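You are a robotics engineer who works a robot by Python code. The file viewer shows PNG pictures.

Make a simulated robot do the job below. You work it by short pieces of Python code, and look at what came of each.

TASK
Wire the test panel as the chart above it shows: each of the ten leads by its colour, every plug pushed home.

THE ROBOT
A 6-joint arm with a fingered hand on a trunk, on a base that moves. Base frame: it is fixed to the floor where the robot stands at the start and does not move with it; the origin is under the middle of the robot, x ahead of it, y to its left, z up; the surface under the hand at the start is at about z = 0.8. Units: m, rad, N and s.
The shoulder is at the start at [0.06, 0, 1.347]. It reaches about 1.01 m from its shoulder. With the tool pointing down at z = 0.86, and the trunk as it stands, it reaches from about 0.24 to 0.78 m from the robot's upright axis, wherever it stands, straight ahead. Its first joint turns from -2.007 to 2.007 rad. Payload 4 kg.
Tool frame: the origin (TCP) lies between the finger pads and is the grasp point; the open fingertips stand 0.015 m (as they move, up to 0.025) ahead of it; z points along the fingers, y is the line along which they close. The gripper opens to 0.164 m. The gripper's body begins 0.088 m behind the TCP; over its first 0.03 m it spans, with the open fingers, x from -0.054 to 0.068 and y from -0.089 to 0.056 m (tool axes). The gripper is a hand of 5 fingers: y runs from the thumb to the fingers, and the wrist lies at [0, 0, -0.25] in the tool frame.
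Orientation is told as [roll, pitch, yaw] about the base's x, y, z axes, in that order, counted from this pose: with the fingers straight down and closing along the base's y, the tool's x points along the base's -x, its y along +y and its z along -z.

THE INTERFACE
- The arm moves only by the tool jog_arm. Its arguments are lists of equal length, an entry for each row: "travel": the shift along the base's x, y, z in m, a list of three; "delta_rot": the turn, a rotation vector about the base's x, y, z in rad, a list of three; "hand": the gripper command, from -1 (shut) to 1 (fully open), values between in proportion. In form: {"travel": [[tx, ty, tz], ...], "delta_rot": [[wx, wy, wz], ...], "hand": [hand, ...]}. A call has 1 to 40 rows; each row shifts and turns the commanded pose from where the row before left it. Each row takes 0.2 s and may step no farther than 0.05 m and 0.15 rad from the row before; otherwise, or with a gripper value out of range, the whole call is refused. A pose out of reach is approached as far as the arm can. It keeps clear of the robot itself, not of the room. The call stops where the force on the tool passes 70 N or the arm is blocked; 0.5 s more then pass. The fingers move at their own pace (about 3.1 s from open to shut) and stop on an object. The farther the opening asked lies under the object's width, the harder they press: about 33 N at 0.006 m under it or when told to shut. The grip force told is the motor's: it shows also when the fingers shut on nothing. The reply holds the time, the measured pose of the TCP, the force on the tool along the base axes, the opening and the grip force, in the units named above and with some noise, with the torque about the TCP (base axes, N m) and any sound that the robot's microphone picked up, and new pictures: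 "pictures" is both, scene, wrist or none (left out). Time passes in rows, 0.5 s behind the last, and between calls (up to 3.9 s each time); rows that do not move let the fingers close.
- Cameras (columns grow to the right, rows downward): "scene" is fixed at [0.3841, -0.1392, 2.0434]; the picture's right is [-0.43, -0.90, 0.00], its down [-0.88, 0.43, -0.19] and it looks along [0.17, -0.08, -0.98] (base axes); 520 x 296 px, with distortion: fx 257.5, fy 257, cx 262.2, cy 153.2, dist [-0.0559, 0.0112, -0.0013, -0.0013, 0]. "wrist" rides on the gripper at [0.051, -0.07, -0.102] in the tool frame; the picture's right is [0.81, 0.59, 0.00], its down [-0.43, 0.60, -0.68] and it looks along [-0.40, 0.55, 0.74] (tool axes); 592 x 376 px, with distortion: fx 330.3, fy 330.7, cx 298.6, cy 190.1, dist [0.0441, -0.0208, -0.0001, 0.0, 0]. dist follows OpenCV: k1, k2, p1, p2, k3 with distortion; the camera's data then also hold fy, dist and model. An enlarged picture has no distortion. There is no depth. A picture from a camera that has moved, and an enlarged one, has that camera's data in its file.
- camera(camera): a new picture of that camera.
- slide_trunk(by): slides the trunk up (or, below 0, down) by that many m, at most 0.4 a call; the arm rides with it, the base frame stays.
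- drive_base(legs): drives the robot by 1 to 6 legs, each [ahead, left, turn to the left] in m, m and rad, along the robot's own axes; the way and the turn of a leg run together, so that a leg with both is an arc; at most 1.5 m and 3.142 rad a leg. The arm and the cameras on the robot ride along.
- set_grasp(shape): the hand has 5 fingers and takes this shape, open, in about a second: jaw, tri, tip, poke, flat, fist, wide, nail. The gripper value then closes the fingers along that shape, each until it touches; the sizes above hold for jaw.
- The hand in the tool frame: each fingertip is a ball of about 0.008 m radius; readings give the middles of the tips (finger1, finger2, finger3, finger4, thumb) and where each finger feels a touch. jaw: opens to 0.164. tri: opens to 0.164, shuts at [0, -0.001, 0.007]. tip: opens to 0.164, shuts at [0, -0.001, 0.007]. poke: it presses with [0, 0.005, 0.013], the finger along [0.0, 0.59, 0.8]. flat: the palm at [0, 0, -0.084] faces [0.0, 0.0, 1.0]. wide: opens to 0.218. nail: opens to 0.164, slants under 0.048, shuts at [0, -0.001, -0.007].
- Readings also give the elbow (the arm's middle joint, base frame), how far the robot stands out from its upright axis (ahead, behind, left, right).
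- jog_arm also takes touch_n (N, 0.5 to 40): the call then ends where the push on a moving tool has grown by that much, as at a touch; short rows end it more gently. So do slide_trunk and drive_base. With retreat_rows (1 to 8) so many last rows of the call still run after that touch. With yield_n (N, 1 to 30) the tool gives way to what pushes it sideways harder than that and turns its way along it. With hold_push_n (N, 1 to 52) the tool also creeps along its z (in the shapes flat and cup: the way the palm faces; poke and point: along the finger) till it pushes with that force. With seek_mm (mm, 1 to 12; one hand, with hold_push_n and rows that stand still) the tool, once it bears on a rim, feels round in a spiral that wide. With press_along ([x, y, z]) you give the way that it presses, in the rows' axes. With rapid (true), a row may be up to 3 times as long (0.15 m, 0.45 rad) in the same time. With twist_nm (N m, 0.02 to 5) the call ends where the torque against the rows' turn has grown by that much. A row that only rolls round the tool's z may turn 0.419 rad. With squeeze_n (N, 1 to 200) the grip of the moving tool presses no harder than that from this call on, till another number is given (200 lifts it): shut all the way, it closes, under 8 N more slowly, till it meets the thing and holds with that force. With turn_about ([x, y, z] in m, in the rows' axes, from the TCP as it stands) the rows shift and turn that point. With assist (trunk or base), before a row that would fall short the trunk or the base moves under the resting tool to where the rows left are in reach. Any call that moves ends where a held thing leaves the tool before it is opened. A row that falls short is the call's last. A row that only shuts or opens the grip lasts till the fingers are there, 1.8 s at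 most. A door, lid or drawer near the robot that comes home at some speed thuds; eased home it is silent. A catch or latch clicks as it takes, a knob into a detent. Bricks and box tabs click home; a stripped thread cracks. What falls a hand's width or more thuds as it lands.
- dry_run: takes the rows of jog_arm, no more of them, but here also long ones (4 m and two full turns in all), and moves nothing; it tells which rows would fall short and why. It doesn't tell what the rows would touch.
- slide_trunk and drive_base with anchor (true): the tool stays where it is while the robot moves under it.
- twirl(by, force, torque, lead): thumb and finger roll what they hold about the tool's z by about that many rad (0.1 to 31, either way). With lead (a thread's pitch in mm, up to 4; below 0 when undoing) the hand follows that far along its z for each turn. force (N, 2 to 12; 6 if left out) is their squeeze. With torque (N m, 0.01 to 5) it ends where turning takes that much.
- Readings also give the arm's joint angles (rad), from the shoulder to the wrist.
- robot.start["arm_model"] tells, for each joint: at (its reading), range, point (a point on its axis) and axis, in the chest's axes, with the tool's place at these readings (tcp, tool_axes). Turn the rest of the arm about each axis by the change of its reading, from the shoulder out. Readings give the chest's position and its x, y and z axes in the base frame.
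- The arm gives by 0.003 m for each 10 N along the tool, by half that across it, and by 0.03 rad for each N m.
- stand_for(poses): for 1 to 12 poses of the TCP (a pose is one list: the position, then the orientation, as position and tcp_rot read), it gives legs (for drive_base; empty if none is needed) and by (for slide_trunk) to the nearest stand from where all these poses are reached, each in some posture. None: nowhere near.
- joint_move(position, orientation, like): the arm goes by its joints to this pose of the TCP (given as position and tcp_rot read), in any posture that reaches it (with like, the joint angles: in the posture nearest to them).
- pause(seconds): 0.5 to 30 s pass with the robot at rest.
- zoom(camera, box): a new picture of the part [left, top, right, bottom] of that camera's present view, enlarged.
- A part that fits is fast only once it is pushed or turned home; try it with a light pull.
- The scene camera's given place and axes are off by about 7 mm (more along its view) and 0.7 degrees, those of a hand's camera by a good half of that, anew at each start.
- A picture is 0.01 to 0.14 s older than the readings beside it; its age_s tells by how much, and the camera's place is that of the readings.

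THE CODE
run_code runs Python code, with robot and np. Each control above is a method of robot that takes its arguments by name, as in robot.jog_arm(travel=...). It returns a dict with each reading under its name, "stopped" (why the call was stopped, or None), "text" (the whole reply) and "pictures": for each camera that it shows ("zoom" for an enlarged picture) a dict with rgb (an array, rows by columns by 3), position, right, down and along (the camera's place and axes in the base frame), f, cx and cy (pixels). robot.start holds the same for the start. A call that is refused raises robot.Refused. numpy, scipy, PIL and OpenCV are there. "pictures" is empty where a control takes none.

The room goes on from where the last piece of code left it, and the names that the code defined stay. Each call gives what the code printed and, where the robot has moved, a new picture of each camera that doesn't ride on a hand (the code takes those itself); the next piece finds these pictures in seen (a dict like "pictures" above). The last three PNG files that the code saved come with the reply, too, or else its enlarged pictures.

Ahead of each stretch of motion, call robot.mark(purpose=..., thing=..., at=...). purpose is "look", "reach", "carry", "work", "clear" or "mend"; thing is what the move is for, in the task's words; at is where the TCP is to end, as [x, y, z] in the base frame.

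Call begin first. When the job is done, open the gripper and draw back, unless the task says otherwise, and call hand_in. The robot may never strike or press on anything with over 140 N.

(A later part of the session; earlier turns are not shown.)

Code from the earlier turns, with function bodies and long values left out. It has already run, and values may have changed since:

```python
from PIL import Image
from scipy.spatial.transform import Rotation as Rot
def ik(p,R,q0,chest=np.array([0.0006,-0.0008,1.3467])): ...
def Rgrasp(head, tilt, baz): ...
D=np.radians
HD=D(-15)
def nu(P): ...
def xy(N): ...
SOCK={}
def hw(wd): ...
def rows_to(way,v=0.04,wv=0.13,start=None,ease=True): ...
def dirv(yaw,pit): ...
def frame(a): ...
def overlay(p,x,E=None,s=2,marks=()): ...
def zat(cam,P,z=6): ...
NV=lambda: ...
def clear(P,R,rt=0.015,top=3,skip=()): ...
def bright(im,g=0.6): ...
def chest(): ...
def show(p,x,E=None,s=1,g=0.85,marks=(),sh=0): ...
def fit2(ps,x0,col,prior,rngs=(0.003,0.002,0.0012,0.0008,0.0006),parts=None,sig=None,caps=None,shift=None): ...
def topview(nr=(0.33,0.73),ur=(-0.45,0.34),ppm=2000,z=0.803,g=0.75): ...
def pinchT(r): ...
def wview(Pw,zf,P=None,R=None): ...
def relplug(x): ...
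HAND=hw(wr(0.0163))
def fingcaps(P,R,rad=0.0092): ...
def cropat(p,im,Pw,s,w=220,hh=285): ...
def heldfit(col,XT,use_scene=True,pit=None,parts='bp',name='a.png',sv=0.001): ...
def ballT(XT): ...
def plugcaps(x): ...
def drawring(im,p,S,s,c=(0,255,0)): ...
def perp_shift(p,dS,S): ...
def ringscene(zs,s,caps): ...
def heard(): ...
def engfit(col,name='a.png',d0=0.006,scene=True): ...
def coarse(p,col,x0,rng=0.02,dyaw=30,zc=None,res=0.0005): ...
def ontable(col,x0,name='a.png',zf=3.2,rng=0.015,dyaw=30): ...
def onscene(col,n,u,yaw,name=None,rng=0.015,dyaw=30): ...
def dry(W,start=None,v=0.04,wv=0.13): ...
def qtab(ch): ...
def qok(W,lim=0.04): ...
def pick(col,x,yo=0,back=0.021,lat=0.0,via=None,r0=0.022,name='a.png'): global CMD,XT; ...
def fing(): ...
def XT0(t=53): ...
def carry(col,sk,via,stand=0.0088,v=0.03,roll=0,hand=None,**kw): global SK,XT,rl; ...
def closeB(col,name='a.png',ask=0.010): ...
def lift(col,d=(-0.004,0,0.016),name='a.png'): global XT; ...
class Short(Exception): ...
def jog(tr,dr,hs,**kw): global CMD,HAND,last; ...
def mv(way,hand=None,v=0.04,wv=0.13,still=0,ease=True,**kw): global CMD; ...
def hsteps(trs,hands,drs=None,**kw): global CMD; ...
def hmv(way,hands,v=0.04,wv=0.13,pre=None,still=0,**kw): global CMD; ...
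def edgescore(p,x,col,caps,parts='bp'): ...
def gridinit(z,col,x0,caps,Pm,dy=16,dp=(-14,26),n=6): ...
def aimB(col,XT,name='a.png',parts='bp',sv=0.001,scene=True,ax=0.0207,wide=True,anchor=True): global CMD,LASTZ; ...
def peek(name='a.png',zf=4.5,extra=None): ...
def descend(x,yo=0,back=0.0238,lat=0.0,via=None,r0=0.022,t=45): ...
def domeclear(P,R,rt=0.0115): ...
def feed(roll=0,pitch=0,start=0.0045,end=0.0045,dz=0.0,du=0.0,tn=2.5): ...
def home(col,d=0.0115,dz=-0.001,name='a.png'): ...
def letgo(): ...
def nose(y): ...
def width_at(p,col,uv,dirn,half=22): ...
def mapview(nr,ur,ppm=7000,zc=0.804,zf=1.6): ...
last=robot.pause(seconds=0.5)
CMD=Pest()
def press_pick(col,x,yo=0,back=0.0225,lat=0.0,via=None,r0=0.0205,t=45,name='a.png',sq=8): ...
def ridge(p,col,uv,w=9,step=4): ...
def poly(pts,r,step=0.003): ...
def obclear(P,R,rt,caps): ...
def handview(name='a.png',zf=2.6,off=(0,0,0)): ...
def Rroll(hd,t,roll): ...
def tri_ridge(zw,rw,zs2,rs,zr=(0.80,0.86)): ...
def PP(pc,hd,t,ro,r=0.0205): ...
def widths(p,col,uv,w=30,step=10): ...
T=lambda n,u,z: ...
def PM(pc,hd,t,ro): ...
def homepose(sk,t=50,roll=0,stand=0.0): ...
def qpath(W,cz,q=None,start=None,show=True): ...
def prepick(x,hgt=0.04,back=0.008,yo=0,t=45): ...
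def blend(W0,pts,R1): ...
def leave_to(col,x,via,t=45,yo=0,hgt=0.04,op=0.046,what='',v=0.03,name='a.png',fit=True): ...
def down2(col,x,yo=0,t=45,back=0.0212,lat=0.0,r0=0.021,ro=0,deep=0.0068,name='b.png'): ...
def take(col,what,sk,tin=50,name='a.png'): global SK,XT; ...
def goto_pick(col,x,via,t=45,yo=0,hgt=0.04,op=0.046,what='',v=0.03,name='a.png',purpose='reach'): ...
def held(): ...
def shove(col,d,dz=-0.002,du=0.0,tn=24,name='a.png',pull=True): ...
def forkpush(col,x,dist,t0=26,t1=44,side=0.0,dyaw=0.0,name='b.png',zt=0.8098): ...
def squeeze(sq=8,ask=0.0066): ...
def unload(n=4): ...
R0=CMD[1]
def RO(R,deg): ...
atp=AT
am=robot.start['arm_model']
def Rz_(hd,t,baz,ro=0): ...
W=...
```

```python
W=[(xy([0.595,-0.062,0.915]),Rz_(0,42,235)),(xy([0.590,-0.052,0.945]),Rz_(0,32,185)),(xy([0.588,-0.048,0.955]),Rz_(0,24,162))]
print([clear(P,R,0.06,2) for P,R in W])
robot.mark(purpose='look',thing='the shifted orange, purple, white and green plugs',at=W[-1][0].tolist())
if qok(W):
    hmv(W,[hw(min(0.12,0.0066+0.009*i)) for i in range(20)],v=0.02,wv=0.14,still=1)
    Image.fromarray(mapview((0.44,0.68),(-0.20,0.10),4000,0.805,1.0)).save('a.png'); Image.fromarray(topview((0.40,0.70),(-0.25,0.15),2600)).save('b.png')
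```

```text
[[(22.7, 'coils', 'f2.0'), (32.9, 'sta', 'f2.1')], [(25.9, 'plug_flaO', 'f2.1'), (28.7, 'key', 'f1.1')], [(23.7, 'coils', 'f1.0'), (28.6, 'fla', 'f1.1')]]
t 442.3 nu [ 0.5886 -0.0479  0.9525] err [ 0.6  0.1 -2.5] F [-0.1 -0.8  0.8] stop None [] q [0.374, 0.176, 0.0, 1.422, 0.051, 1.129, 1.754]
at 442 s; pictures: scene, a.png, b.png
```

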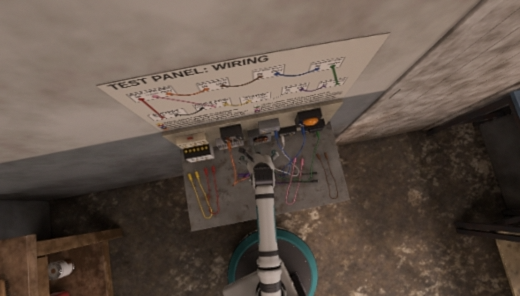

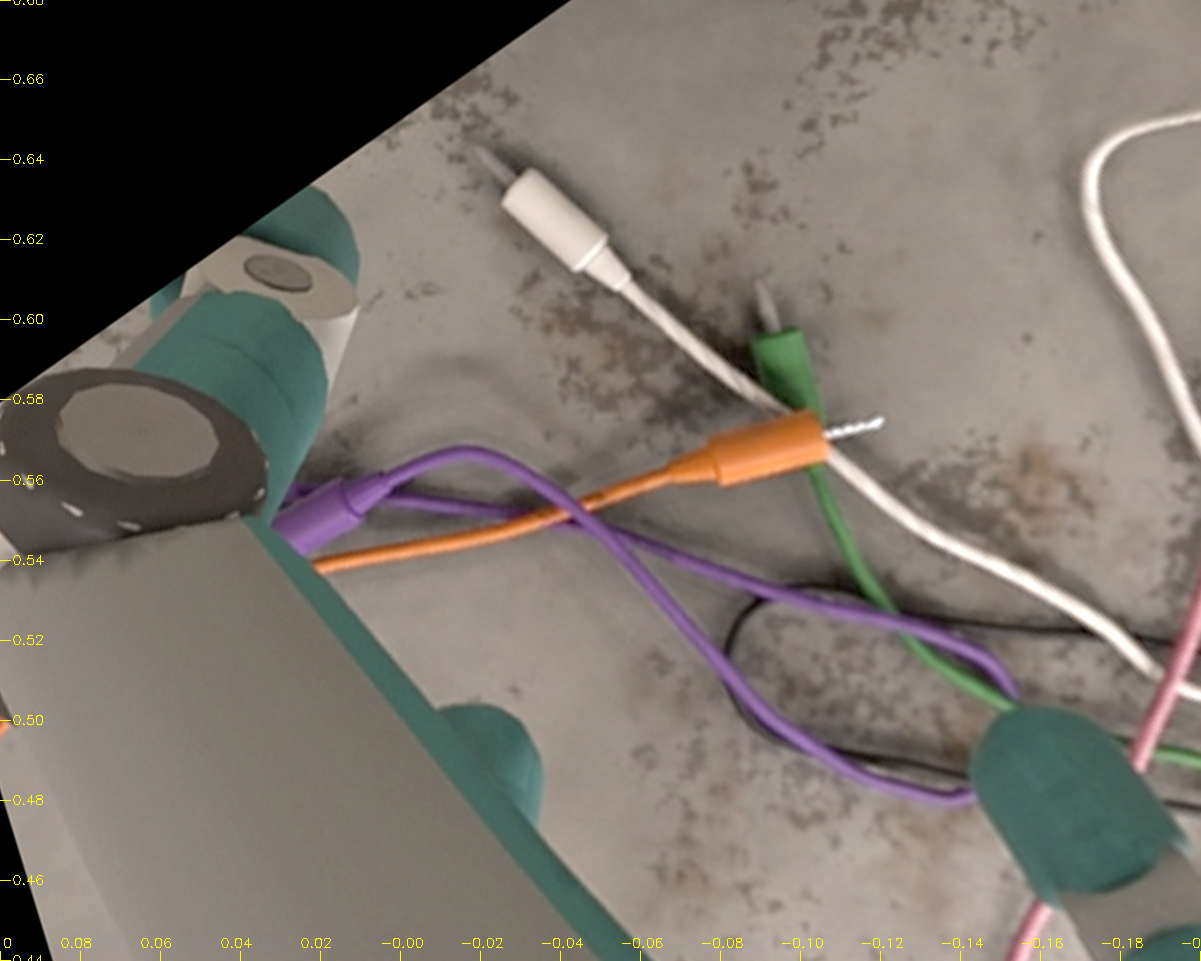

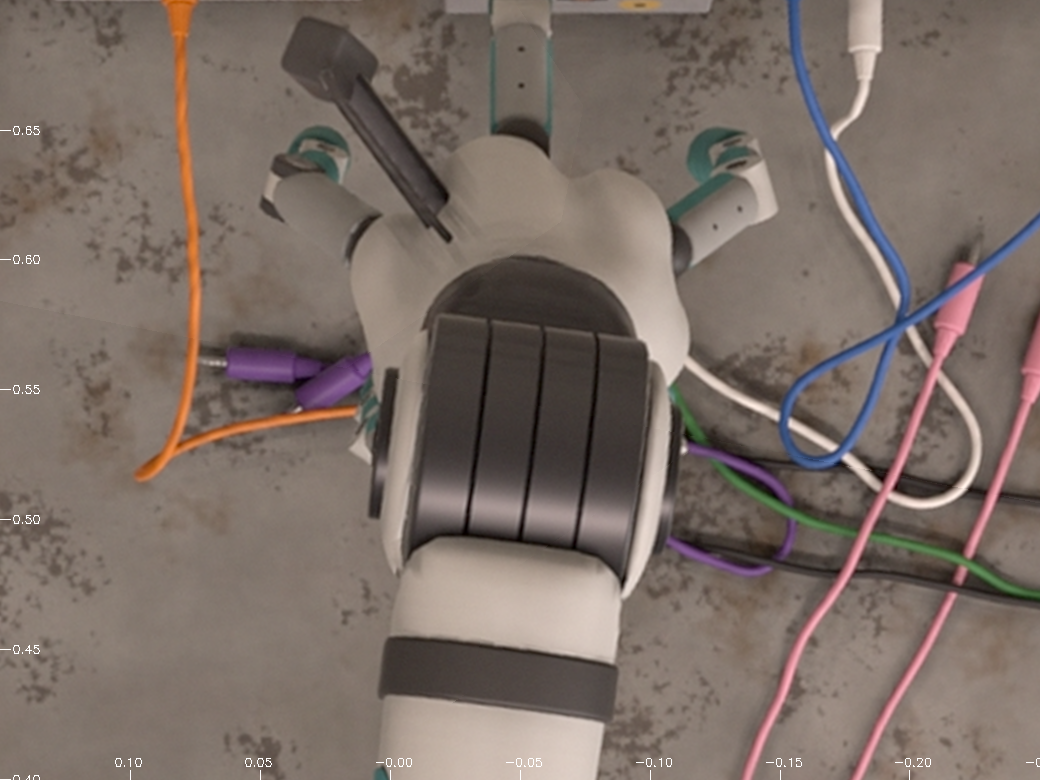

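```python
def free3(col,n,u,z,yaw,pit,name='a.png',scene=True,zf=3.0,sz=0.004,sp=0.15,extra=()):
    x0=np.r_[xy([n,u,z]),HD+D(yaw),D(pit)]; zw=wview(x0[:3],zf); ps=[zw]+([zat('scene',x0[:3],6)] if scene else [])+list(extra); caps=fingcaps(*CMD); k=len(ps)
    def prior(y): return np.array([(y[2]-z)/sz,(y[4]-D(pit))/sp])
    x,E,q=fit2(ps,x0,col,prior,rngs=(0.004,0.003,0.002,0.0012,0.0008),parts=['bcp']*k,sig=([0.0002,0.0004] if scene else [0.0002])+[0.0002]*len(extra),shift=([0,0.001] if scene else [0])+[0.001]*len(extra),caps=[caps]*k)
    print(col,'nu',np.round(nu(x[:3]),4),'yaw',round(np.degrees(x[3]-HD),1),'pitch',round(np.degrees(x[4]),1),q['n'],q['med'],q['sd'],np.round(nu(q['sh'][-3:])*1000,1))
    im=[cropat(zw,show(zw,x,E[0],1.5),x[:3],1.5,300,282)]+([cropat(ps[1],show(ps[1],x,E[1],5,0.85,sh=q['sh'][3:6] if len(q['sh'])>=6 else q['sh'][-3:]),x[:3],5,300,282)] if scene else [])
    Image.fromarray(np.hstack(im)).save(name); return x,zw
xvn,zv=free3('purple',0.551,0.020,0.812,125,-15,'a.png'); xo,zo=free3('orange',0.567,-0.088,0.816,-79,15,'b.png',scene=False)
```

```text
purple nu [0.5511 0.0215 0.8131] yaw 122.1 pitch -17.4 [51, 95] 0.61 [0.2 0.2 1.3 0.2 1.4] [-0.9  0.9  0. ]
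orange nu [ 0.5709 -0.0847  0.825 ] yaw -72.4 pitch 11.2 [100] 0.24 [0.2 0.3 0.8 0.4 1.7] [-0. -0.  0.]
at 442 s; pictures: a.png, b.png
```

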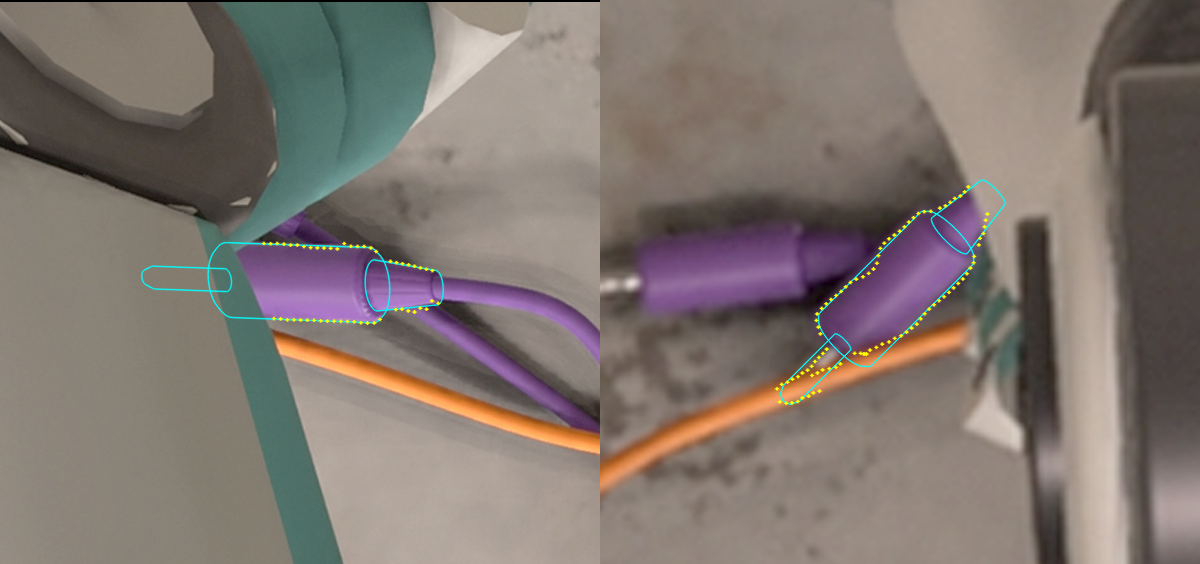

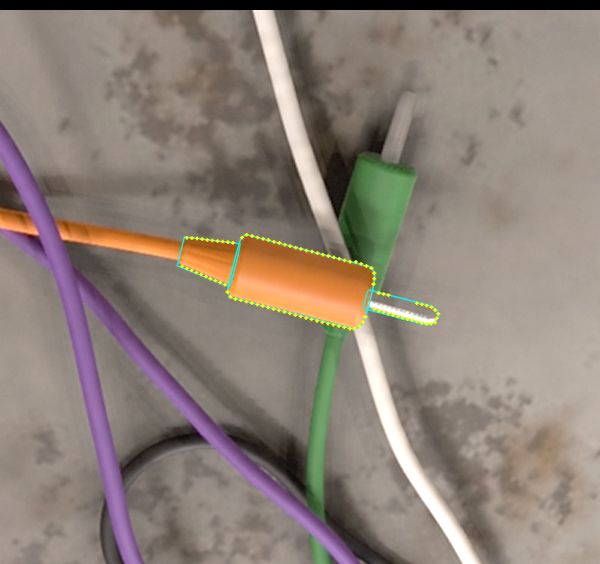

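```python
OS=poly([(0.645,0.063,1.0),(0.62,0.063,0.993),(0.59,0.062,0.972),(0.56,0.064,0.94),(0.535,0.07,0.90),(0.515,0.085,0.86),(0.512,0.092,0.83)],0.0021)
BS=poly([(0.652,-0.134,1.016),(0.62,-0.138,1.005),(0.585,-0.155,0.975),(0.555,-0.17,0.93),(0.53,-0.165,0.885),(0.515,-0.15,0.86),(0.53,-0.145,0.875),(0.55,-0.17,0.92),(0.58,-0.21,0.965),(0.62,-0.24,0.993),(0.652,-0.248,1.0015)],0.0021)
pb=nu(xvn[:3]-dirv(*xvn[3:5])*0.005); print(pb)
for cz in (0.814,0.88):
  c=chest().copy(); c[2]=cz
  for hd,t,ro in [(122,20,0),(122,20,-8),(122,12,-5),(110,20,-5),(110,12,-5),(55,20,0)]:
    P,R=PP(pb if hd>60 else (0.487,0.026,0.81),hd,t,ro,0.026); q=np.array(last['joint angles'])
    for f_ in np.linspace(0,1,8): q,e=ik(P,Rot.from_rotvec(f_*Rot.from_matrix(R@CMD[1].T).as_rotvec()).as_matrix()@CMD[1],q,c)
    print(cz,hd,t,ro,np.round(q,2),clear(P,R,0.026,1,skip=('table',)),'orange',obclear(P,R,0.026,OS),'blue',obclear(P,R,0.026,BS))
```

```text
[0.5537 0.0175 0.8146]
0.814 122 20 0 [ 0.34  0.5   0.    1.27  0.28  1.59 -0.36] [(36.8, 'key', 'wrist')] orange (-3.3, 'f1.2') blue (55.6, 'wrist')
0.814 122 20 -8 [ 0.38  0.42  0.    1.4   0.36  1.46 -0.46] [(59.6, 'plug_flaO', 'wrist')] orange (5.5, 'f1.2') blue (52.1, 'wrist')
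0.814 122 12 -5 [ 0.32  0.38  0.    1.43  0.22  1.39 -0.36] [(57.3, 'keyk', 'wrist')] orange (-1.6, 'f1.2') blue (87.0, 'wrist')
0.814 110 20 -5 [ 0.37  0.4   0.    1.41  0.35  1.42 -0.24] [(65.7, 'plug_flaO', 'wrist')] orange (-7.6, 'f1.2') blue (58.1, 'wrist')
0.814 110 12 -5 [ 0.31  0.36  0.    1.47  0.23  1.33 -0.16] [(64.0, 'keyk', 'wrist')] orange (-10.6, 'f1.2') blue (91.8, 'wrist')
0.814 55 20 0 [0.35 0.1  0.   1.83 0.35 1.07 0.68] [(130.4, 'fins', 'f2.2')] orange (-6.9, 'f1.2') blue (112.7, 'f3.2')
0.88 122 20 0 [ 0.34  0.54  0.    1.38  0.28  1.45 -0.4 ] [(36.8, 'key', 'wrist')] orange (-3.3, 'f1.2') blue (55.6, 'wrist')
0.88 122 20 -8 [ 0.38  0.46  0.    1.5   0.37  1.32 -0.51] [(59.6, 'plug_flaO', 'wrist')] orange (5.5, 'f1.2') blue (52.1, 'wrist')
0.88 122 12 -5 [ 0.32  0.42  0.    1.54  0.23  1.24 -0.4 ] [(57.3, 'keyk', 'wrist')] orange (-1.6, 'f1.2') blue (87.0, 'wrist')
0.88 110 20 -5 [ 0.37  0.45  0.    1.52  0.37  1.28 -0.29] [(65.7, 'plug_flaO', 'wrist')] orange (-7.6, 'f1.2') blue (58.1, 'wrist')
0.88 110 12 -5 [ 0.31  0.4   0.    1.57  0.24  1.19 -0.2 ] [(64.0, 'keyk', 'wrist')] orange (-10.6, 'f1.2') blue (91.8, 'wrist')
0.88 55 20 0 [0.35 0.16 0.   1.92 0.38 0.92 0.62] [(130.4, 'fins', 'f2.2')] orange (-6.9, 'f1.2') blue (112.7, 'f3.2')
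at 442 s; pictures: none, as the robot has not moved
```

```python
W=[PP((0.575,-0.045,0.945),45,18,-4,0.03),PP((0.565,-0.035,0.91),95,14,-8,0.03),PP((0.562,-0.018,0.865),114,14,-8,0.03),PP(pb+[0.003,-0.006,0.030],116,14,-8,0.03)]
print([(obclear(P,R,0.032,OS)[0]) for P,R in rows_to(W,0.02,0.14,start=CMD)[2]])
robot.mark(purpose='mend',thing='purple lead: lift its near plug off the orange cord',at=W[-1][0].tolist())
if qok(W):
    hmv(W,[hw(max(0.05,0.12-0.009*i)) for i in range(20)],v=0.02,wv=0.14,still=1)
    xvn2,zv2=free3('purple',*nu(xvn[:3]),122,-17,'a.png',scene=False,extra=[zv],zf=2.4); print(relplug(xvn2)); Image.fromarray(topview((0.42,0.66),(-0.12,0.14),2600)).save('b.png')
```

```text
[41.1, 40.0, 39.3, 39.5, 40.0, 40.8, 41.9, 35.4, 29.8, 25.3, 23.0, 21.6, 20.0, 17.8, 16.5, 7.0, -1.2, -4.4]
JOINT LIMIT [ 0.35  0.18  0.    1.22  0.07  1.14 -0.3 ] [0.42 0.36 0.   1.41 0.28 1.47 1.69]
at 442 s; pictures: none, as the robot has not moved
```

```python
W=[PP((0.570,-0.050,0.895),35,18,-4,0.03),PP((0.562,-0.042,0.868),88,13,-9,0.03),PP((0.560,-0.020,0.852),113,13,-9,0.03),PP(pb+[0.003,-0.008,0.028],116,13,-9,0.03)]
print([(obclear(P,R,0.032,OS)[0]) for P,R in rows_to(W,0.02,0.14,start=CMD)[2]])
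if qok(W,0.02):
    hmv(W,[hw(max(0.05,0.12-0.009*i)) for i in range(20)],v=0.02,wv=0.14,still=1)
    xvn2,zv2=free3('purple',*nu(xvn[:3]),122,-17,'a.png',scene=False,extra=[zv],zf=2.4); print(relplug(xvn2)); Image.fromarray(topview((0.42,0.66),(-0.12,0.14),2600)).save('b.png')
```

```text
[39.7, 35.9, 34.4, 33.8, 34.2, 36.6, 41.2, 39.6, 33.2, 27.7, 23.1, 20.2, 17.5, 16.5, 17.3, 10.6, 1.3, -3.0]
JOINT LIMIT [ 0.35  0.18  0.    1.4   0.07  1.13 -0.31] [0.42 0.33 0.   1.44 0.28 1.39 1.69]
at 442 s; pictures: none, as the robot has not moved
```

```python
print(am['range'][5])
if qok(W,0.005):
    hmv(W,[hw(max(0.05,0.12-0.009*i)) for i in range(20)],v=0.02,wv=0.14,still=1)
    xvn2,zv2=free3('purple',*nu(xvn[:3]),122,-17,'a.png',scene=False,extra=[zv],zf=2.4); print(relplug(xvn2)); Image.fromarray(topview((0.42,0.66),(-0.12,0.14),2600)).save('b.png')
```

```text
[-1.41372, 1.41372]
t 446.3 nu [0.545  0.0284 0.8546] err [-0.3 -0.1 -0.2] F [ 0.3 -0.9 -0.6] stop None [] q [0.347, 0.319, 0.0, 1.447, 0.278, 1.37, -0.309]
purple nu [0.5512 0.0225 0.8108] yaw 121.5 pitch -16.9 [98, 43] 0.53 [0.3 0.1 0.5 0.2 0.5] [-0.4 -1.   0.2]
[-16.2   2.5  31.9]
at 446 s; pictures: scene, a.png, b.png
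```

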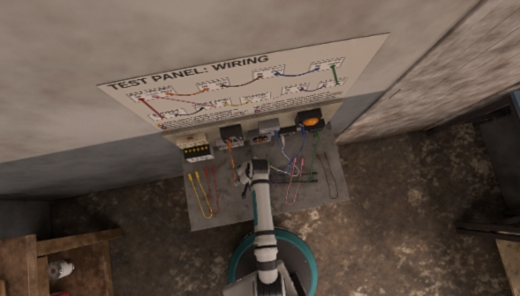

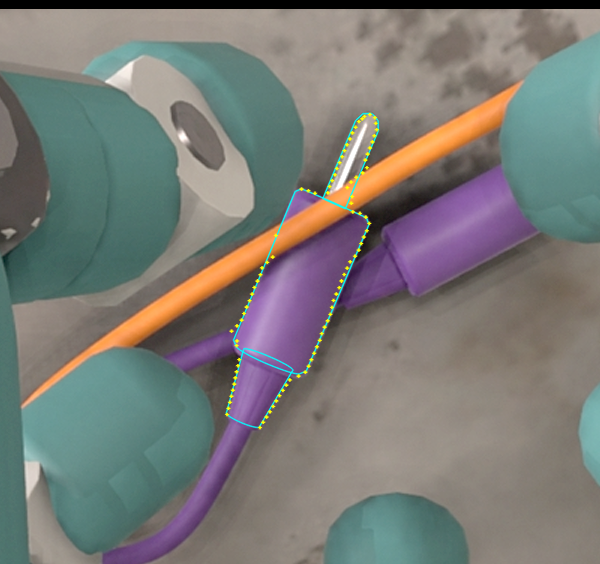

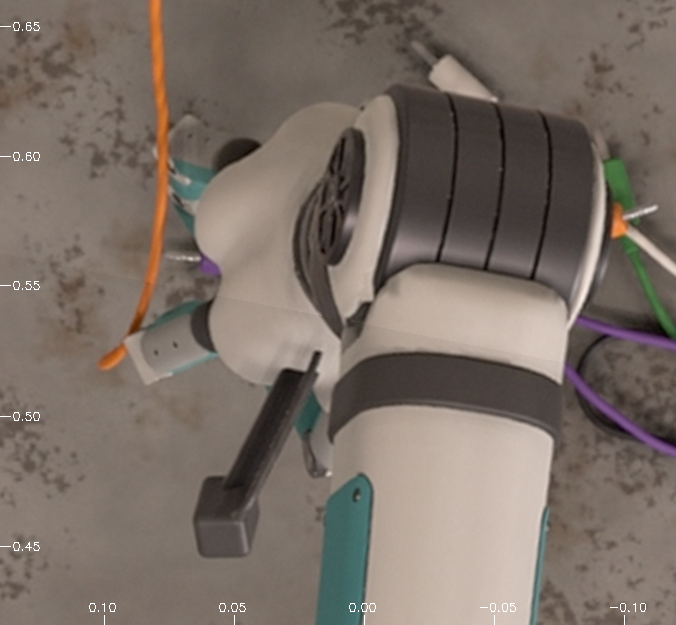

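```python
pb=nu(xvn2[:3]-dirv(*xvn2[3:5])*0.0095); pb[2]+=0.002
W=[PP(pb+[0,0,0.012],119,13,-8,0.025),PP(pb,120,13,-7,0.025)]
if qok(W,0.0):
    hmv(W,[hw(0.042),hw(0.036),hw(0.034)],v=0.006,wv=0.08,still=1); fing()
    xvn3,_=free3('purple',*nu(xvn2[:3]),121,-17,'a.png',scene=False,zf=2.4,sz=0.001); rp=relplug(xvn3); print(rp)
    if abs(rp[1])<3 and -13<rp[0]<-4:
        hsteps([[0,0,-0.0008],[0,0,0],[0,0,0]],[hw(0.011)]*3,squeeze_n=7); fing(); handview('b.png',zf=1.8)
```

```text
t 448.0 nu [0.5448 0.0305 0.8269] err [-0.9  0.8  0.1] F [ 0.4 -0.3  0. ] stop None [] q [0.337, 0.365, 0.0, 1.449, 0.264, 1.368, -0.368]
r [25.3 24.7 24.6 25.  25.6] z [7.  5.9 7.3 6.8 6.9] pair gap 29.7 w 0.0342 g 0.0 touch(fwd,left,up) 
purple nu [0.5497 0.0269 0.8096] yaw 116.4 pitch -18.5 [83] 0.35 [0.3 0.1 0.5 1.1 1.9] [-0. -0. -0.]
[-12.7   0.    6. ]
t 450.0 nu [0.5444 0.0294 0.8262] F [ 0.1 -0.1  0.1] stop None []
r [13.8 13.2 14.1 14.4 14.2] z [6.9 7.2 7.3 7.5 7.5] pair gap 16.9 w 0.011 g 0.1 touch(fwd,left,up)
at 450 s; pictures: scene, a.png, b.png
```

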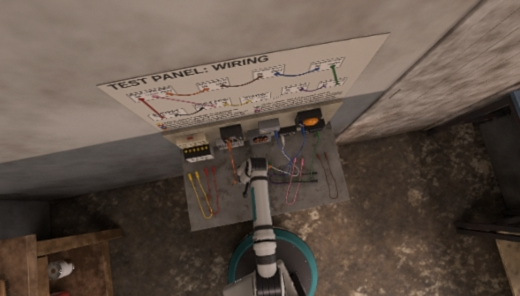

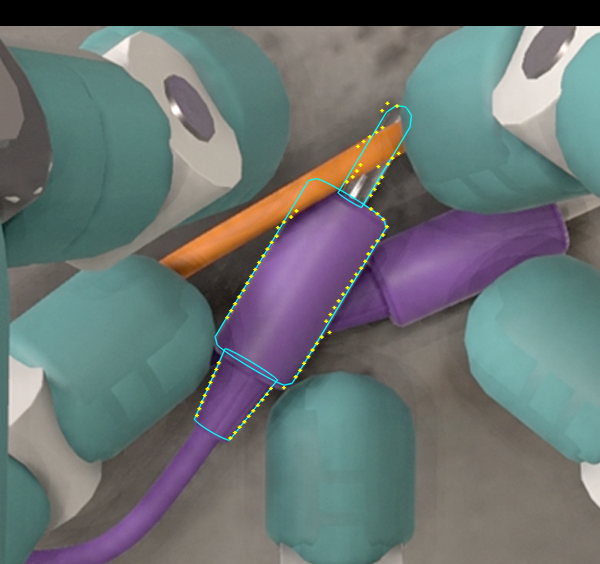

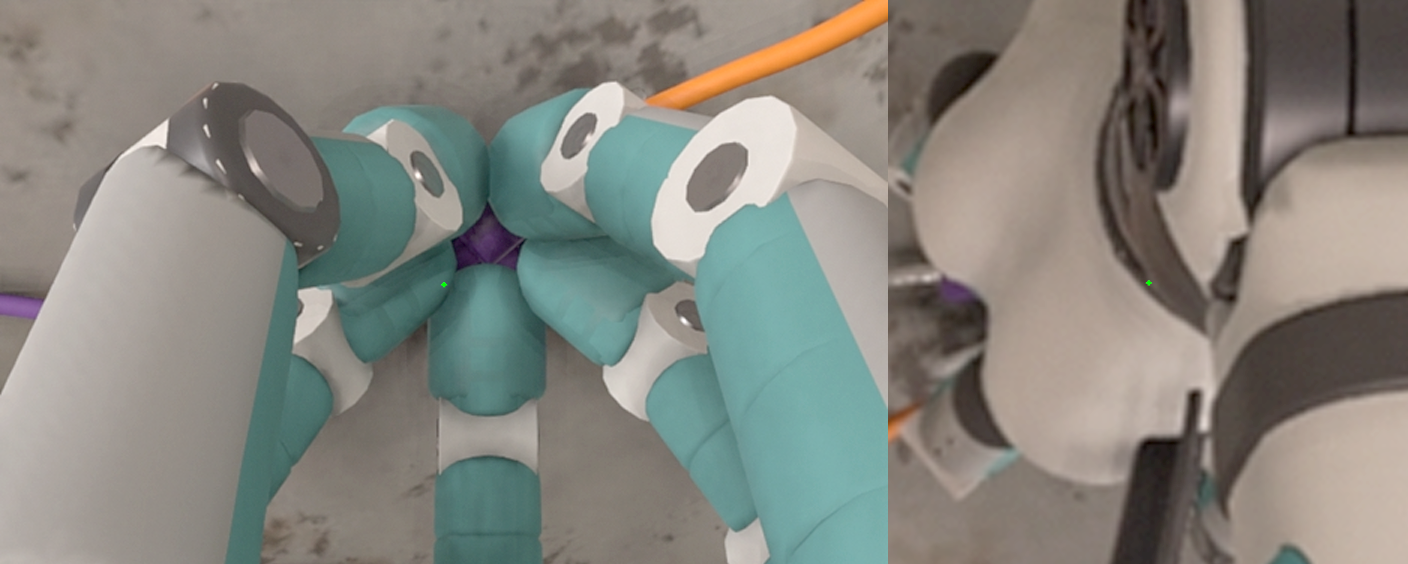

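```python
hsteps([[0,0,0.002],[0,0,0.004],[0,0,0.004],[0,0,0]],[hw(0.05)]*4); fing()
Image.fromarray(mapview((0.50,0.60),(-0.04,0.09),8000,0.807,1.5)).save('a.png')
```

```text
t 451.1 nu [0.544  0.0295 0.8369] F [-0.2  0.4  0.2] stop None []
r [32.4 31.7 32.3 33.3 33.2] z [7.2 5.5 7.2 7.5 7.1] pair gap 38.0 w 0.0496 g 0.1 touch(fwd,left,up)
at 451 s; pictures: scene, a.png
```

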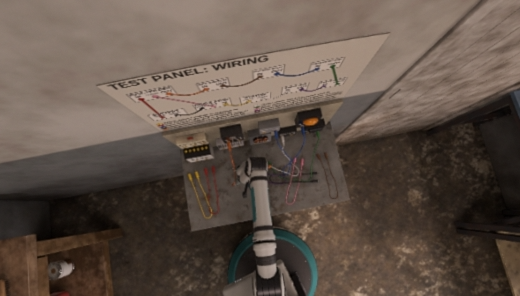

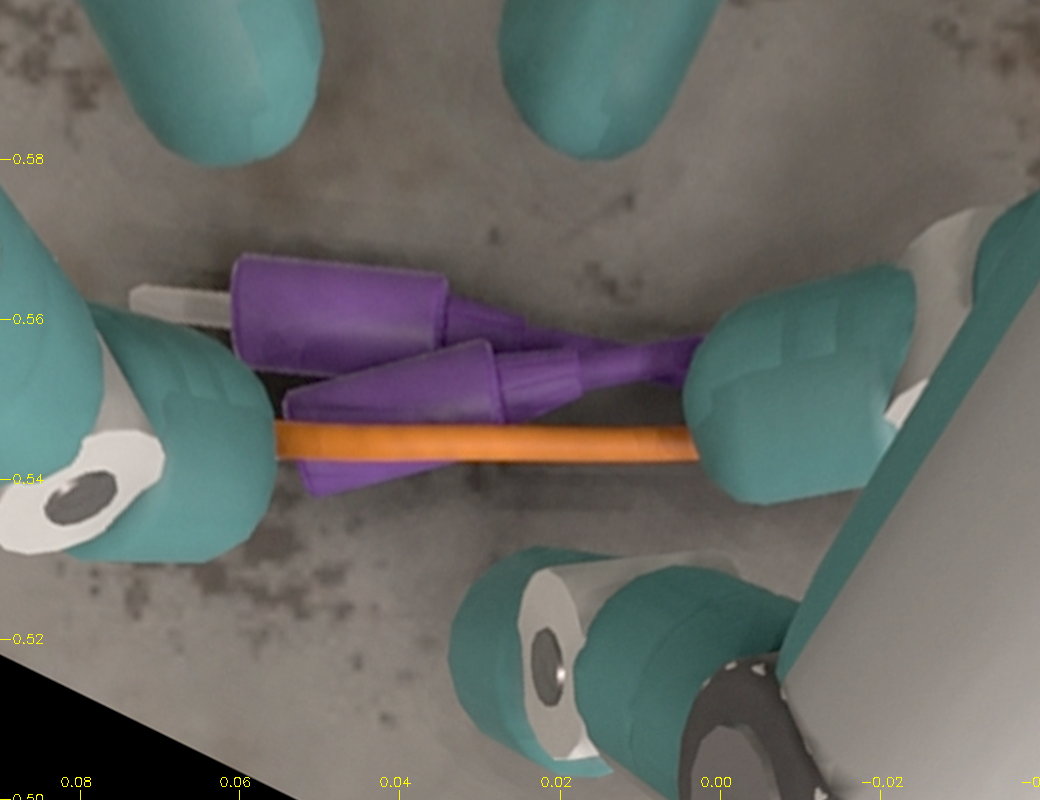

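```python
zA=wview(xy([0.556,-0.015,0.812]),1.3)
W=[PP((0.555,-0.035,0.842),84,24,-6,0.034)]
if qok(W,0.0):
    hmv(W,[hw(0.06)],v=0.015,wv=0.12,still=1)
    zB=wview(xy([0.556,-0.015,0.812]),1.3)
    Image.fromarray(np.hstack([bright(overlay(z_,None,None,1.5),0.8) for z_ in (zA,zB)])).save('a.png'); Image.fromarray(mapview((0.48,0.61),(-0.11,0.08),6000,0.807,1.1)).save('b.png'); print(nu(zA['position']),nu(zB['position']))
```

```text
t 453.1 nu [ 0.558  -0.0132  0.8588] err [ 2.5 -0.6 -0.7] F [0.4 0.6 0.4] stop None [] q [0.482, 0.321, 0.0, 1.47, 0.442, 1.328, 0.065]
[0.4634 0.0319 0.9515] [0.4921 0.0126 0.9808]
at 453 s; pictures: scene, a.png, b.png
```

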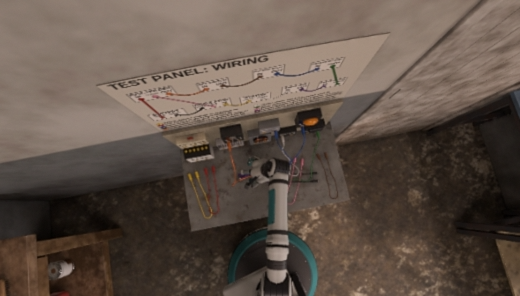

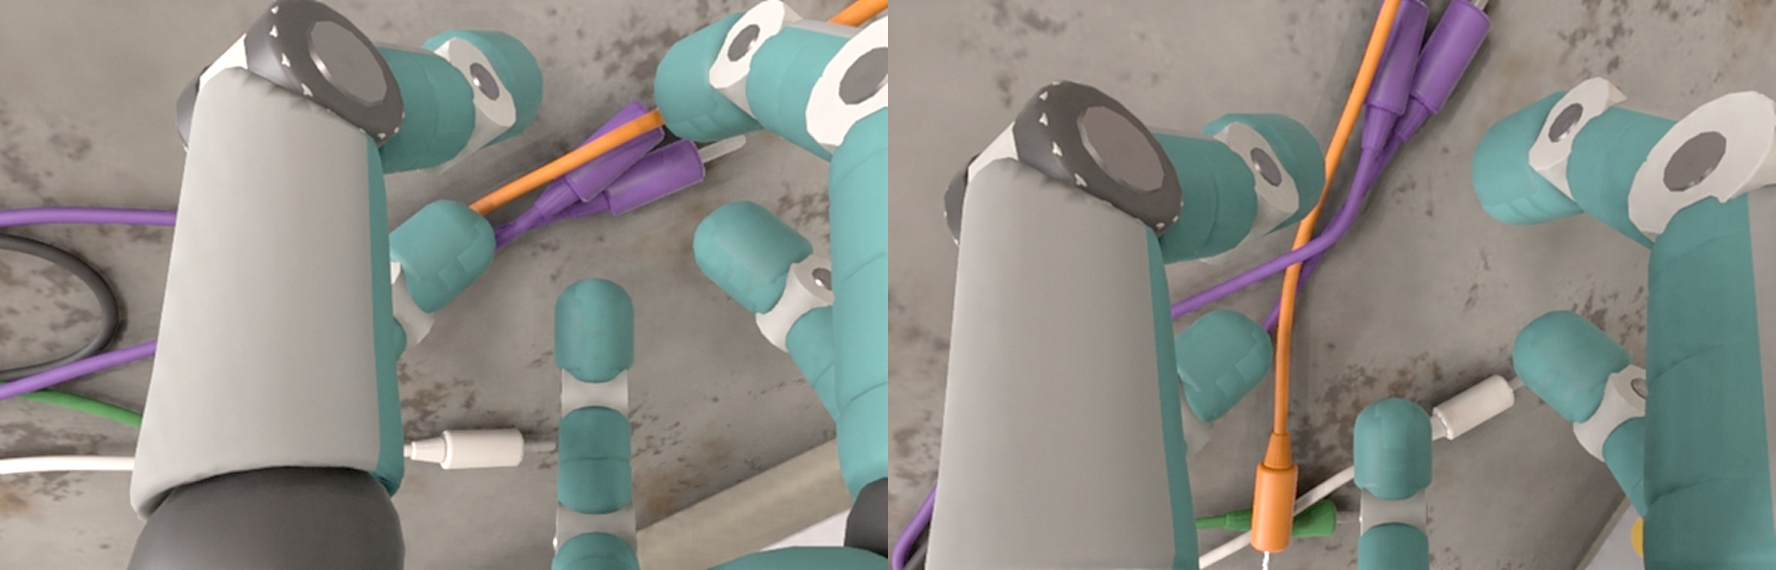

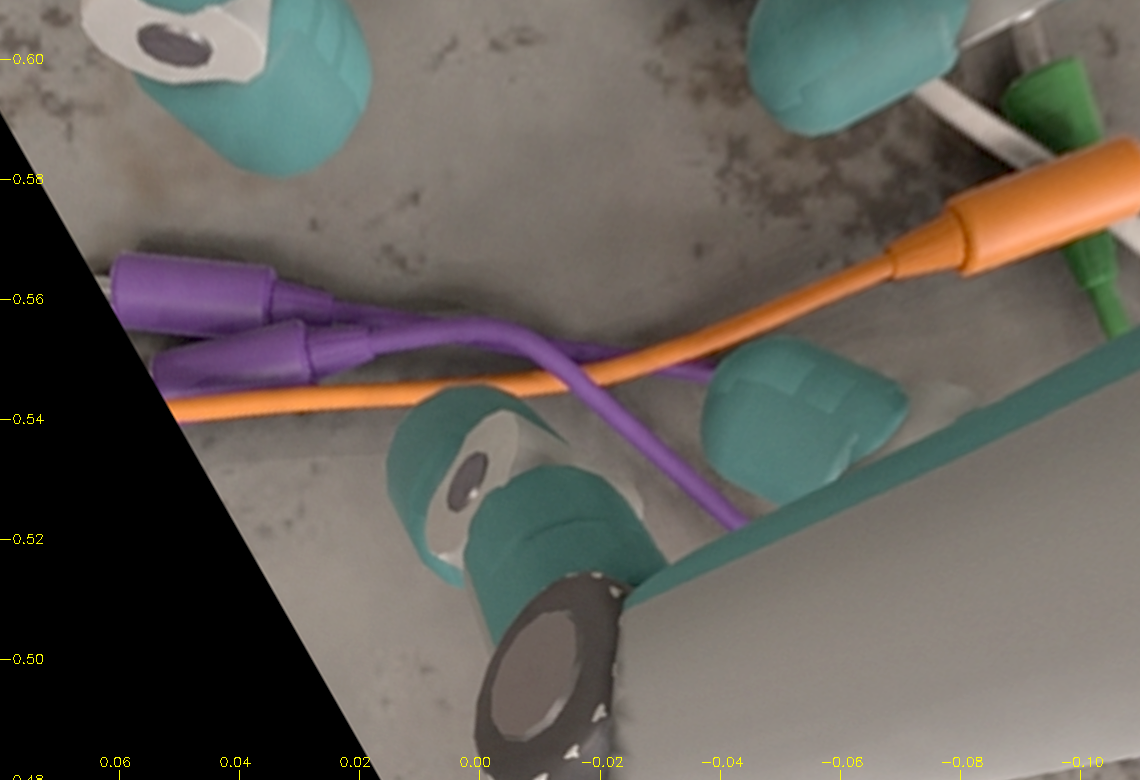

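```python
xo,zo2=free3('orange',*nu(xo[:3])[:2],0.821,-72,11,'a.png',scene=False,extra=[zo],zf=2.5)
BAZ=90; ps_=nu(xo[:3]-dirv(*xo[3:5])*0.0215); print(ps_)
PV=poly([(0.555,0.01,0.808),(0.552,-0.005,0.812),(0.545,-0.018,0.814),(0.522,-0.044,0.808),(0.50,-0.075,0.804)],0.0021)+poly([(0.558,0.02,0.805),(0.551,-0.02,0.802),(0.545,-0.05,0.802),(0.535,-0.09,0.804)],0.0021)
for hd,t,ro in [(-72,45,0),(-72,50,0),(-72,45,12),(-66,45,10),(-66,48,8),(-66,42,18)]:
    P,R=PP(ps_-[0,0,0.001],hd,t,ro,0.021); q=np.array(last['joint angles'])
    W=[(xy([0.555,-0.05,0.90]),Rz_(6,25,306)),(P+[0,0,0.04],R),(P,R)]
    for P_,R_ in rows_to(W,0.02,0.1,start=CMD)[2]: q,e=ik(P_,R_,q,chest())
    print(hd,t,ro,np.round(q,2),clear(P,R,0.021,1),'orange',obclear(P,R,0.021,OS),'purple',obclear(P,R,0.021,PV))
BAZ=162
```

```text
orange nu [ 0.5671 -0.0828  0.8246] yaw -71.8 pitch 7.7 [88, 0] 0.42 [0.2 0.5 0.7 0.3 1.2] [0. 0. 0.]
[ 0.5605 -0.0626  0.8217]
-72 45 0 [ 0.09  0.31  0.    1.67 -0.86  1.18 -1.38] [(11.6, 'table', 'f2.0')] orange (-1.7, 'wrist') purple (4.6, 'f2.1')
-72 50 0 [ 0.06  0.31  0.    1.7  -0.95  1.2  -1.29] [(10.6, 'table', 'f2.1')] orange (-8.7, 'wrist') purple (2.1, 'f2.1')
-72 45 12 [ 0.1   0.2   0.    1.82 -0.92  1.   -1.17] [(7.8, 'table', 'f2.1')] orange (17.3, 'palm') purple (-0.3, 'f2.1')
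-66 45 10 [ 0.12  0.18  0.    1.85 -0.92  0.94 -1.28] [(8.6, 'table', 'f2.1')] orange (21.0, 'palm') purple (1.4, 'f2.1')
-66 48 8 [ 0.09  0.2   0.    1.84 -0.98  0.99 -1.24] [(8.3, 'table', 'f2.1')] orange (15.3, 'palm') purple (0.7, 'f2.1')
-66 42 18 [ 0.16  0.11  0.    1.93 -0.91  0.79 -1.21] [(6.6, 'table', 'f2.1')] orange (33.6, 'palm') purple (-0.4, 'f2.1')
at 453 s; pictures: a.png
```

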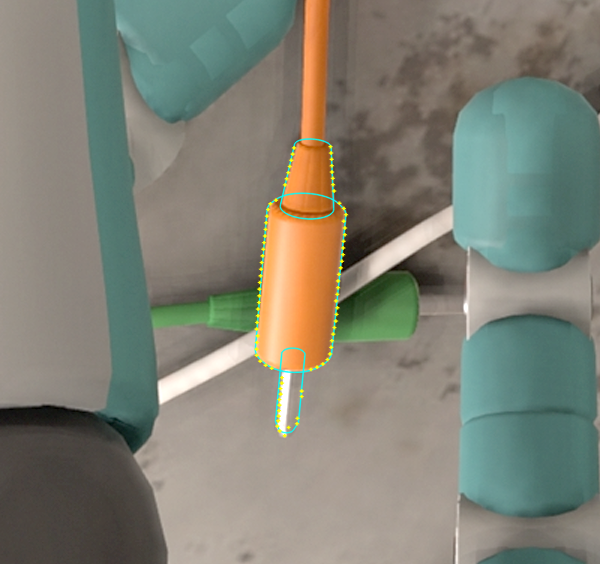

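```python
def free3(col,n,u,z,yaw,pit,name='a.png',scene=True,zf=3.0,sz=0.004,sp=0.15,extra=(),parts='bcp'):
    x0=np.r_[xy([n,u,z]),HD+D(yaw),D(pit)]; zw=wview(x0[:3],zf); zw['caps']=fingcaps(*CMD); ps=[zw]+([zat('scene',x0[:3],6)] if scene else [])+list(extra); k=len(ps)
    caps=[zw['caps']]*(2 if scene else 1)+[e.get('caps',()) for e in extra]
    def prior(y): return np.array([(y[2]-z)/sz,(y[4]-D(pit))/sp])
    x,E,q=fit2(ps,x0,col,prior,rngs=(0.004,0.003,0.002,0.0012,0.0008),parts=[parts]*k,sig=([0.0003,0.0004] if scene else [0.0003])+[0.0003]*len(extra),shift=([0,0.0007] if scene else [0])+[0.0007]*len(extra),caps=caps)
    print(col,'nu',np.round(nu(x[:3]),4),'yaw',round(np.degrees(x[3]-HD),1),'pitch',round(np.degrees(x[4]),1),q['n'],q['med'],q['sd'],np.round(nu(q['sh'].reshape(-1,3)[1:])*1000,1).tolist())
    im=[cropat(p,show(p,x,E[i],5 if (scene and i==1) else 1.5,0.85,sh=q['sh'][3*i:3*i+3]),x[:3],5 if (scene and i==1) else 1.5,270,282) for i,p in enumerate(ps)]
    Image.fromarray(np.hstack(im)).save(name); return x,zw
BAZ=90; ps_=np.array([0.563,-0.0645,0.8165])
Pp,Rp=PP(ps_+[-0.002,0.004,0.028],-70,47,8,0.022)
W=[(xy([0.553,-0.045,0.885]),Rz_(30,22,257,-3)),(xy([0.555,-0.055,0.888]),Rz_(-25,30,-4+360,4)),(Pp,Rp)]
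print([(obclear(P,R,0.03,OS)[0],obclear(P,R,0.03,BS)[0]) for P,R in rows_to(W,0.02,0.2,start=CMD)[2]])
robot.mark(purpose='mend',thing='orange lead, second plug: take it again',at=Pp.tolist())
if qok(W,0.0):
    hmv(W,[hw(0.056),hw(0.052),hw(0.048)],v=0.02,wv=0.145,still=1)
    xo,zo3=free3('orange',0.5697,-0.0845,0.8195,-72,9,'a.png',scene=True,extra=[zo,zo2],zf=2.5,parts='bc'); print(relplug(xo)); Image.fromarray(topview((0.42,0.66),(-0.16,0.16),2600)).save('b.png')
```

```text
[(27.8, 52.6), (33.4, 46.6), (42.6, 39.0), (54.1, 36.0), (53.1, 36.0), (46.9, 41.9), (43.3, 47.8), (42.4, 48.2), (44.2, 42.3), (47.3, 39.2), (51.2, 38.7), (43.3, 40.3), (31.0, 43.4), (20.1, 48.0), (14.1, 48.7), (12.2, 47.0)]
t 457.8 nu [ 0.561  -0.0666  0.8617] err [-0.1  1.3 -0.4] F [ 0.7 -0.4 -0.3] stop None [] q [0.086, 0.202, 0.0, 1.765, -0.916, 1.08, -1.276]
orange nu [ 0.5682 -0.0861  0.8213] yaw -72.7 pitch 11.4 [76, 0, 76, 71] 0.24 [0.2 0.2 0.5 0.2 0.6] [[0.0, 0.0, -0.0], [2.2, 0.2, 0.4], [0.4, 1.2, 0.2]]
[-33.2   1.2  17.3]
at 458 s; pictures: scene, b.png
```

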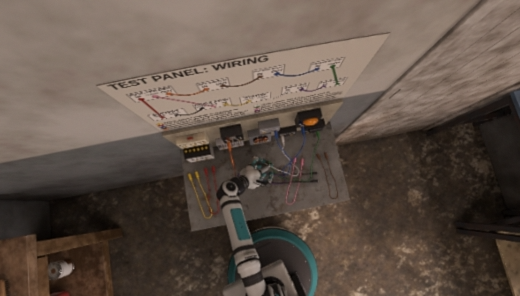

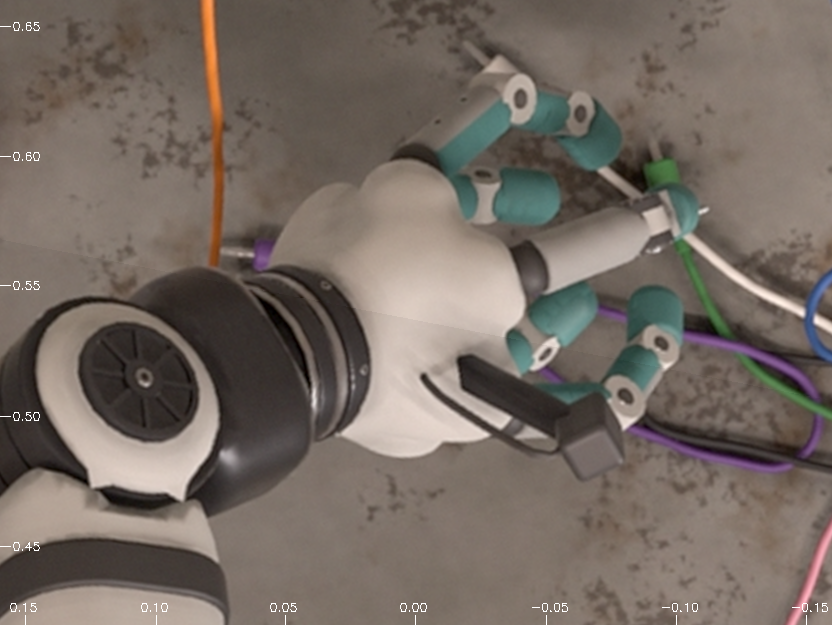

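```python
def airpose(x,t,ro=0,yo=0,back=0.0213,below=0.0012):
    R=Rroll(np.degrees(x[3]-HD)+yo,t,ro); return x[:3]-dirv(*x[3:5])*back-[0,0,below]-R@pinchT(0.0155),R
def relax(x):
    a=dirv(*x[3:5]); e1,e2=frame(a); d=CMD[0]+CMD[1]@pinchT(0.0155)-x[:3]; return np.round(np.array([d@a,d@e1,d@e2])*1000,1)
P,R=airpose(xo,47,4,1)
hmv([(P+[0,0,0.012]-dirv(xo[3],0)*0.001,R),(P,R)],[hw(0.04),hw(0.03),hw(0.0235)],v=0.006,wv=0.08,still=1); fing()
xo4,zo4=free3('orange',*nu(xo[:3]),-72.7,11.4,'a.png',scene=False,zf=2.4,sz=0.0008,sp=0.04,parts='bc'); print(relax(xo4))
```

```text
t 459.5 nu [ 0.5627 -0.0698  0.8284] err [ 0.5 -0.1 -1.4] F [1.  0.1 0. ] stop None [] q [0.086, 0.278, 0.0, 1.747, -0.925, 1.112, -1.258]
r [19.  19.9 20.  19.6 19. ] z [6.1 7.1 7.3 7.3 7.1] pair gap 24.5 w 0.0226 g 0.1 touch(fwd,left,up) 
orange nu [ 0.5679 -0.0855  0.8209] yaw -72.3 pitch 11.5 [43] 0.2 [0.3 0.2 0.6 1.  2.2] []
[-20.8   0.5  -1.5]
at 460 s; pictures: scene, a.png
```

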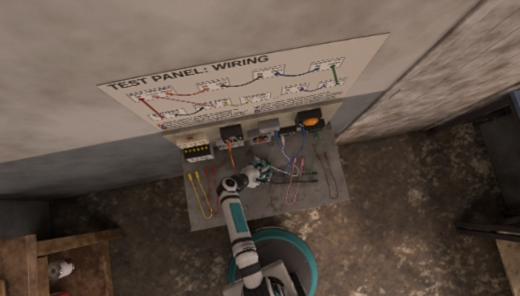

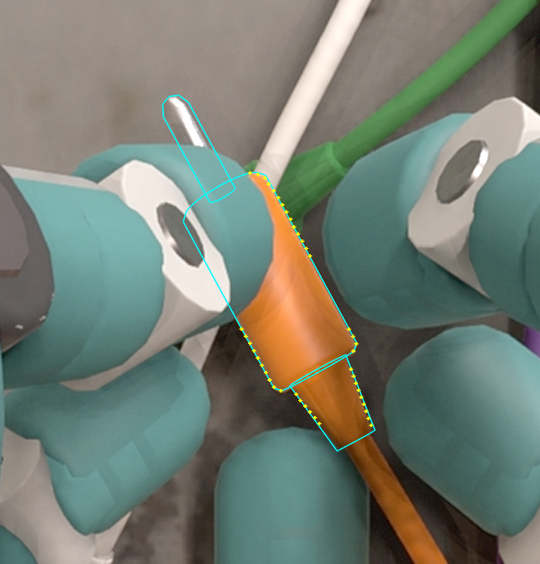

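```python
hsteps([[0,0,0]]*3,[hw(0.0066)]*3,squeeze_n=8); fing()
if held():
    SK='fusO'; robot.mark(purpose='carry',thing='orange lead, second plug, to FUSE OUT',at=(SOCK[SK]-NV()*0.05).tolist())
    hsteps([[0,0,0.002],[0,0,0.004],[0,0,0.005],[0,0,0.003]],[HAND]*4); fing(); held()
XT=heldfit('orange',XT0(42),True,name='a.png'); print('in-hand pitch',round(np.degrees(np.arcsin(XT[5])),1))
```

```text
t 461.0 nu [ 0.5628 -0.0698  0.8289] F [-0.1 -0.1  0. ] stop None []
r [10.9 14.3 14.3 13.1 11.5] z [7.5 8.7 8.6 7.3 7. ] pair gap 18.5 w 0.0064 g 0.1 touch(fwd,left,up) 2:[ 2.6 -3.5  0.1] 3:[1.6 5.2 1. ]
t 462.4 nu [ 0.5635 -0.0701  0.8426] F [ 0.5 -0.4  0. ] stop None []
r [10.9 12.3 11.7 13.1 11.5] z [7.5 7.7 7.8 7.3 7. ] pair gap 15.0 w 0.0063 g 0.1 touch(fwd,left,up) 2:[ 1.  -3.4 -0.5] 3:[1.8 4.5 0. ]
held: yaw -74.5 pitch -4.0 pinch [-23.   -0.3  -1.3] [29, 55] 0.82 [0.3 0.4 0.7 0.7 1.1] [-0.7 -0.5 -0.1]
in-hand pitch 50.7
at 462 s; pictures: scene, a.png
```

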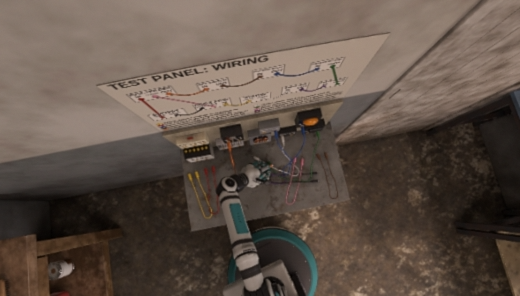

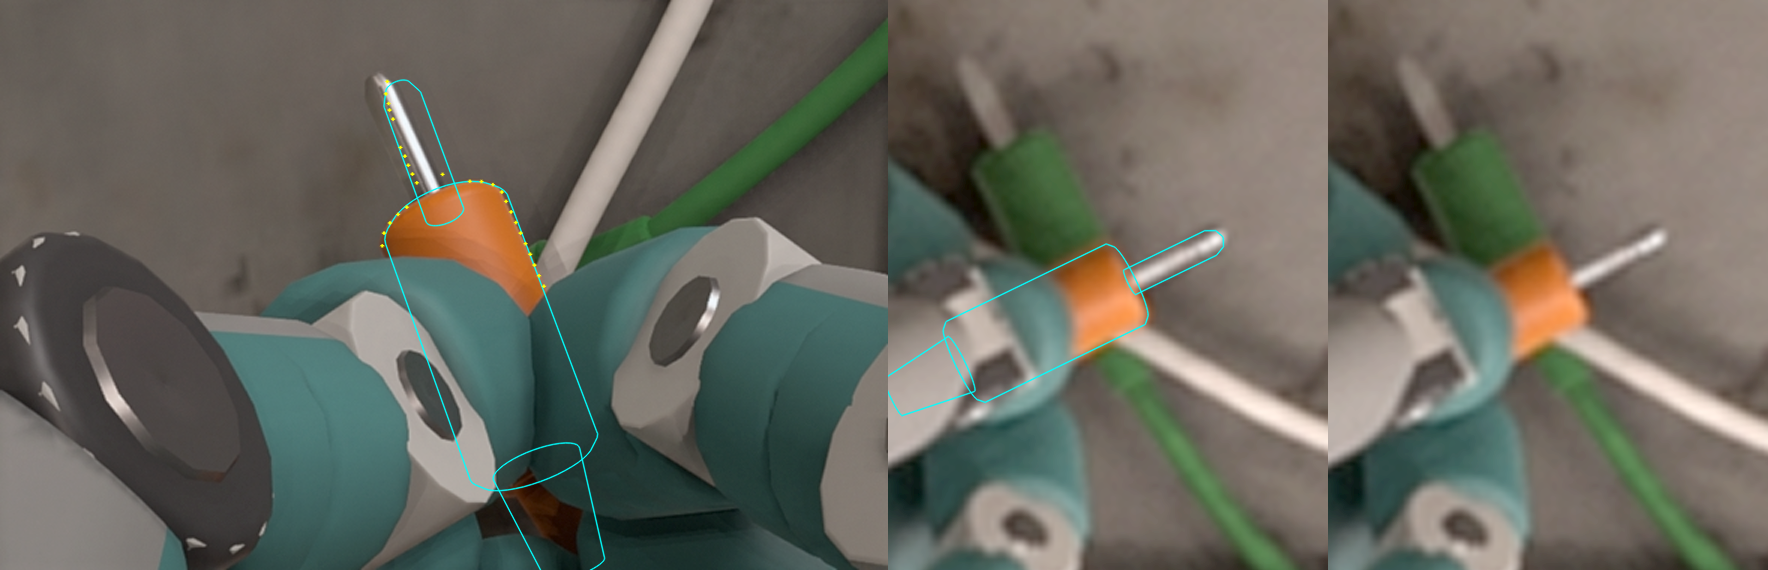

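```python
robot.mark(purpose='mend',thing='orange lead, second plug: grip its sleeve more firmly',at=(CMD[0]-[0,0,0.013]).tolist())
a=dirv(xo[3],0)
hsteps([[0,0,-0.004]-a*0.001,[0,0,-0.005]-a*0.001,[0,0,-0.004],[0,0,-0.001],[0,0,0],[0,0,0]],[HAND]*3+[hw(0.0235)]*3); fing()
xo5,_=free3('orange',*nu(xo[:3]+a*0.002),-73,10,'a.png',scene=True,zf=2.4,sz=0.0015,sp=0.1,parts='bc'); print(relax(xo5))
```

```text
t 464.1 nu [ 0.5616 -0.068   0.8295] F [-0.2  0.2 -0. ] stop None []
r [19.6 20.2 21.1 20.4 20.4] z [5.8 4.7 4.2 6.5 6.3] pair gap 19.5 w 0.0264 g 0.1 touch(fwd,left,up) 
orange nu [ 0.5655 -0.0839  0.8207] yaw -70.0 pitch 8.2 [25, 0] 0.35 [0.5 0.4 1.1 2.2 5. ] [[0.0, 0.0, 0.0]]
[-20.2   2.9  -2.2]
at 464 s; pictures: scene, a.png
```

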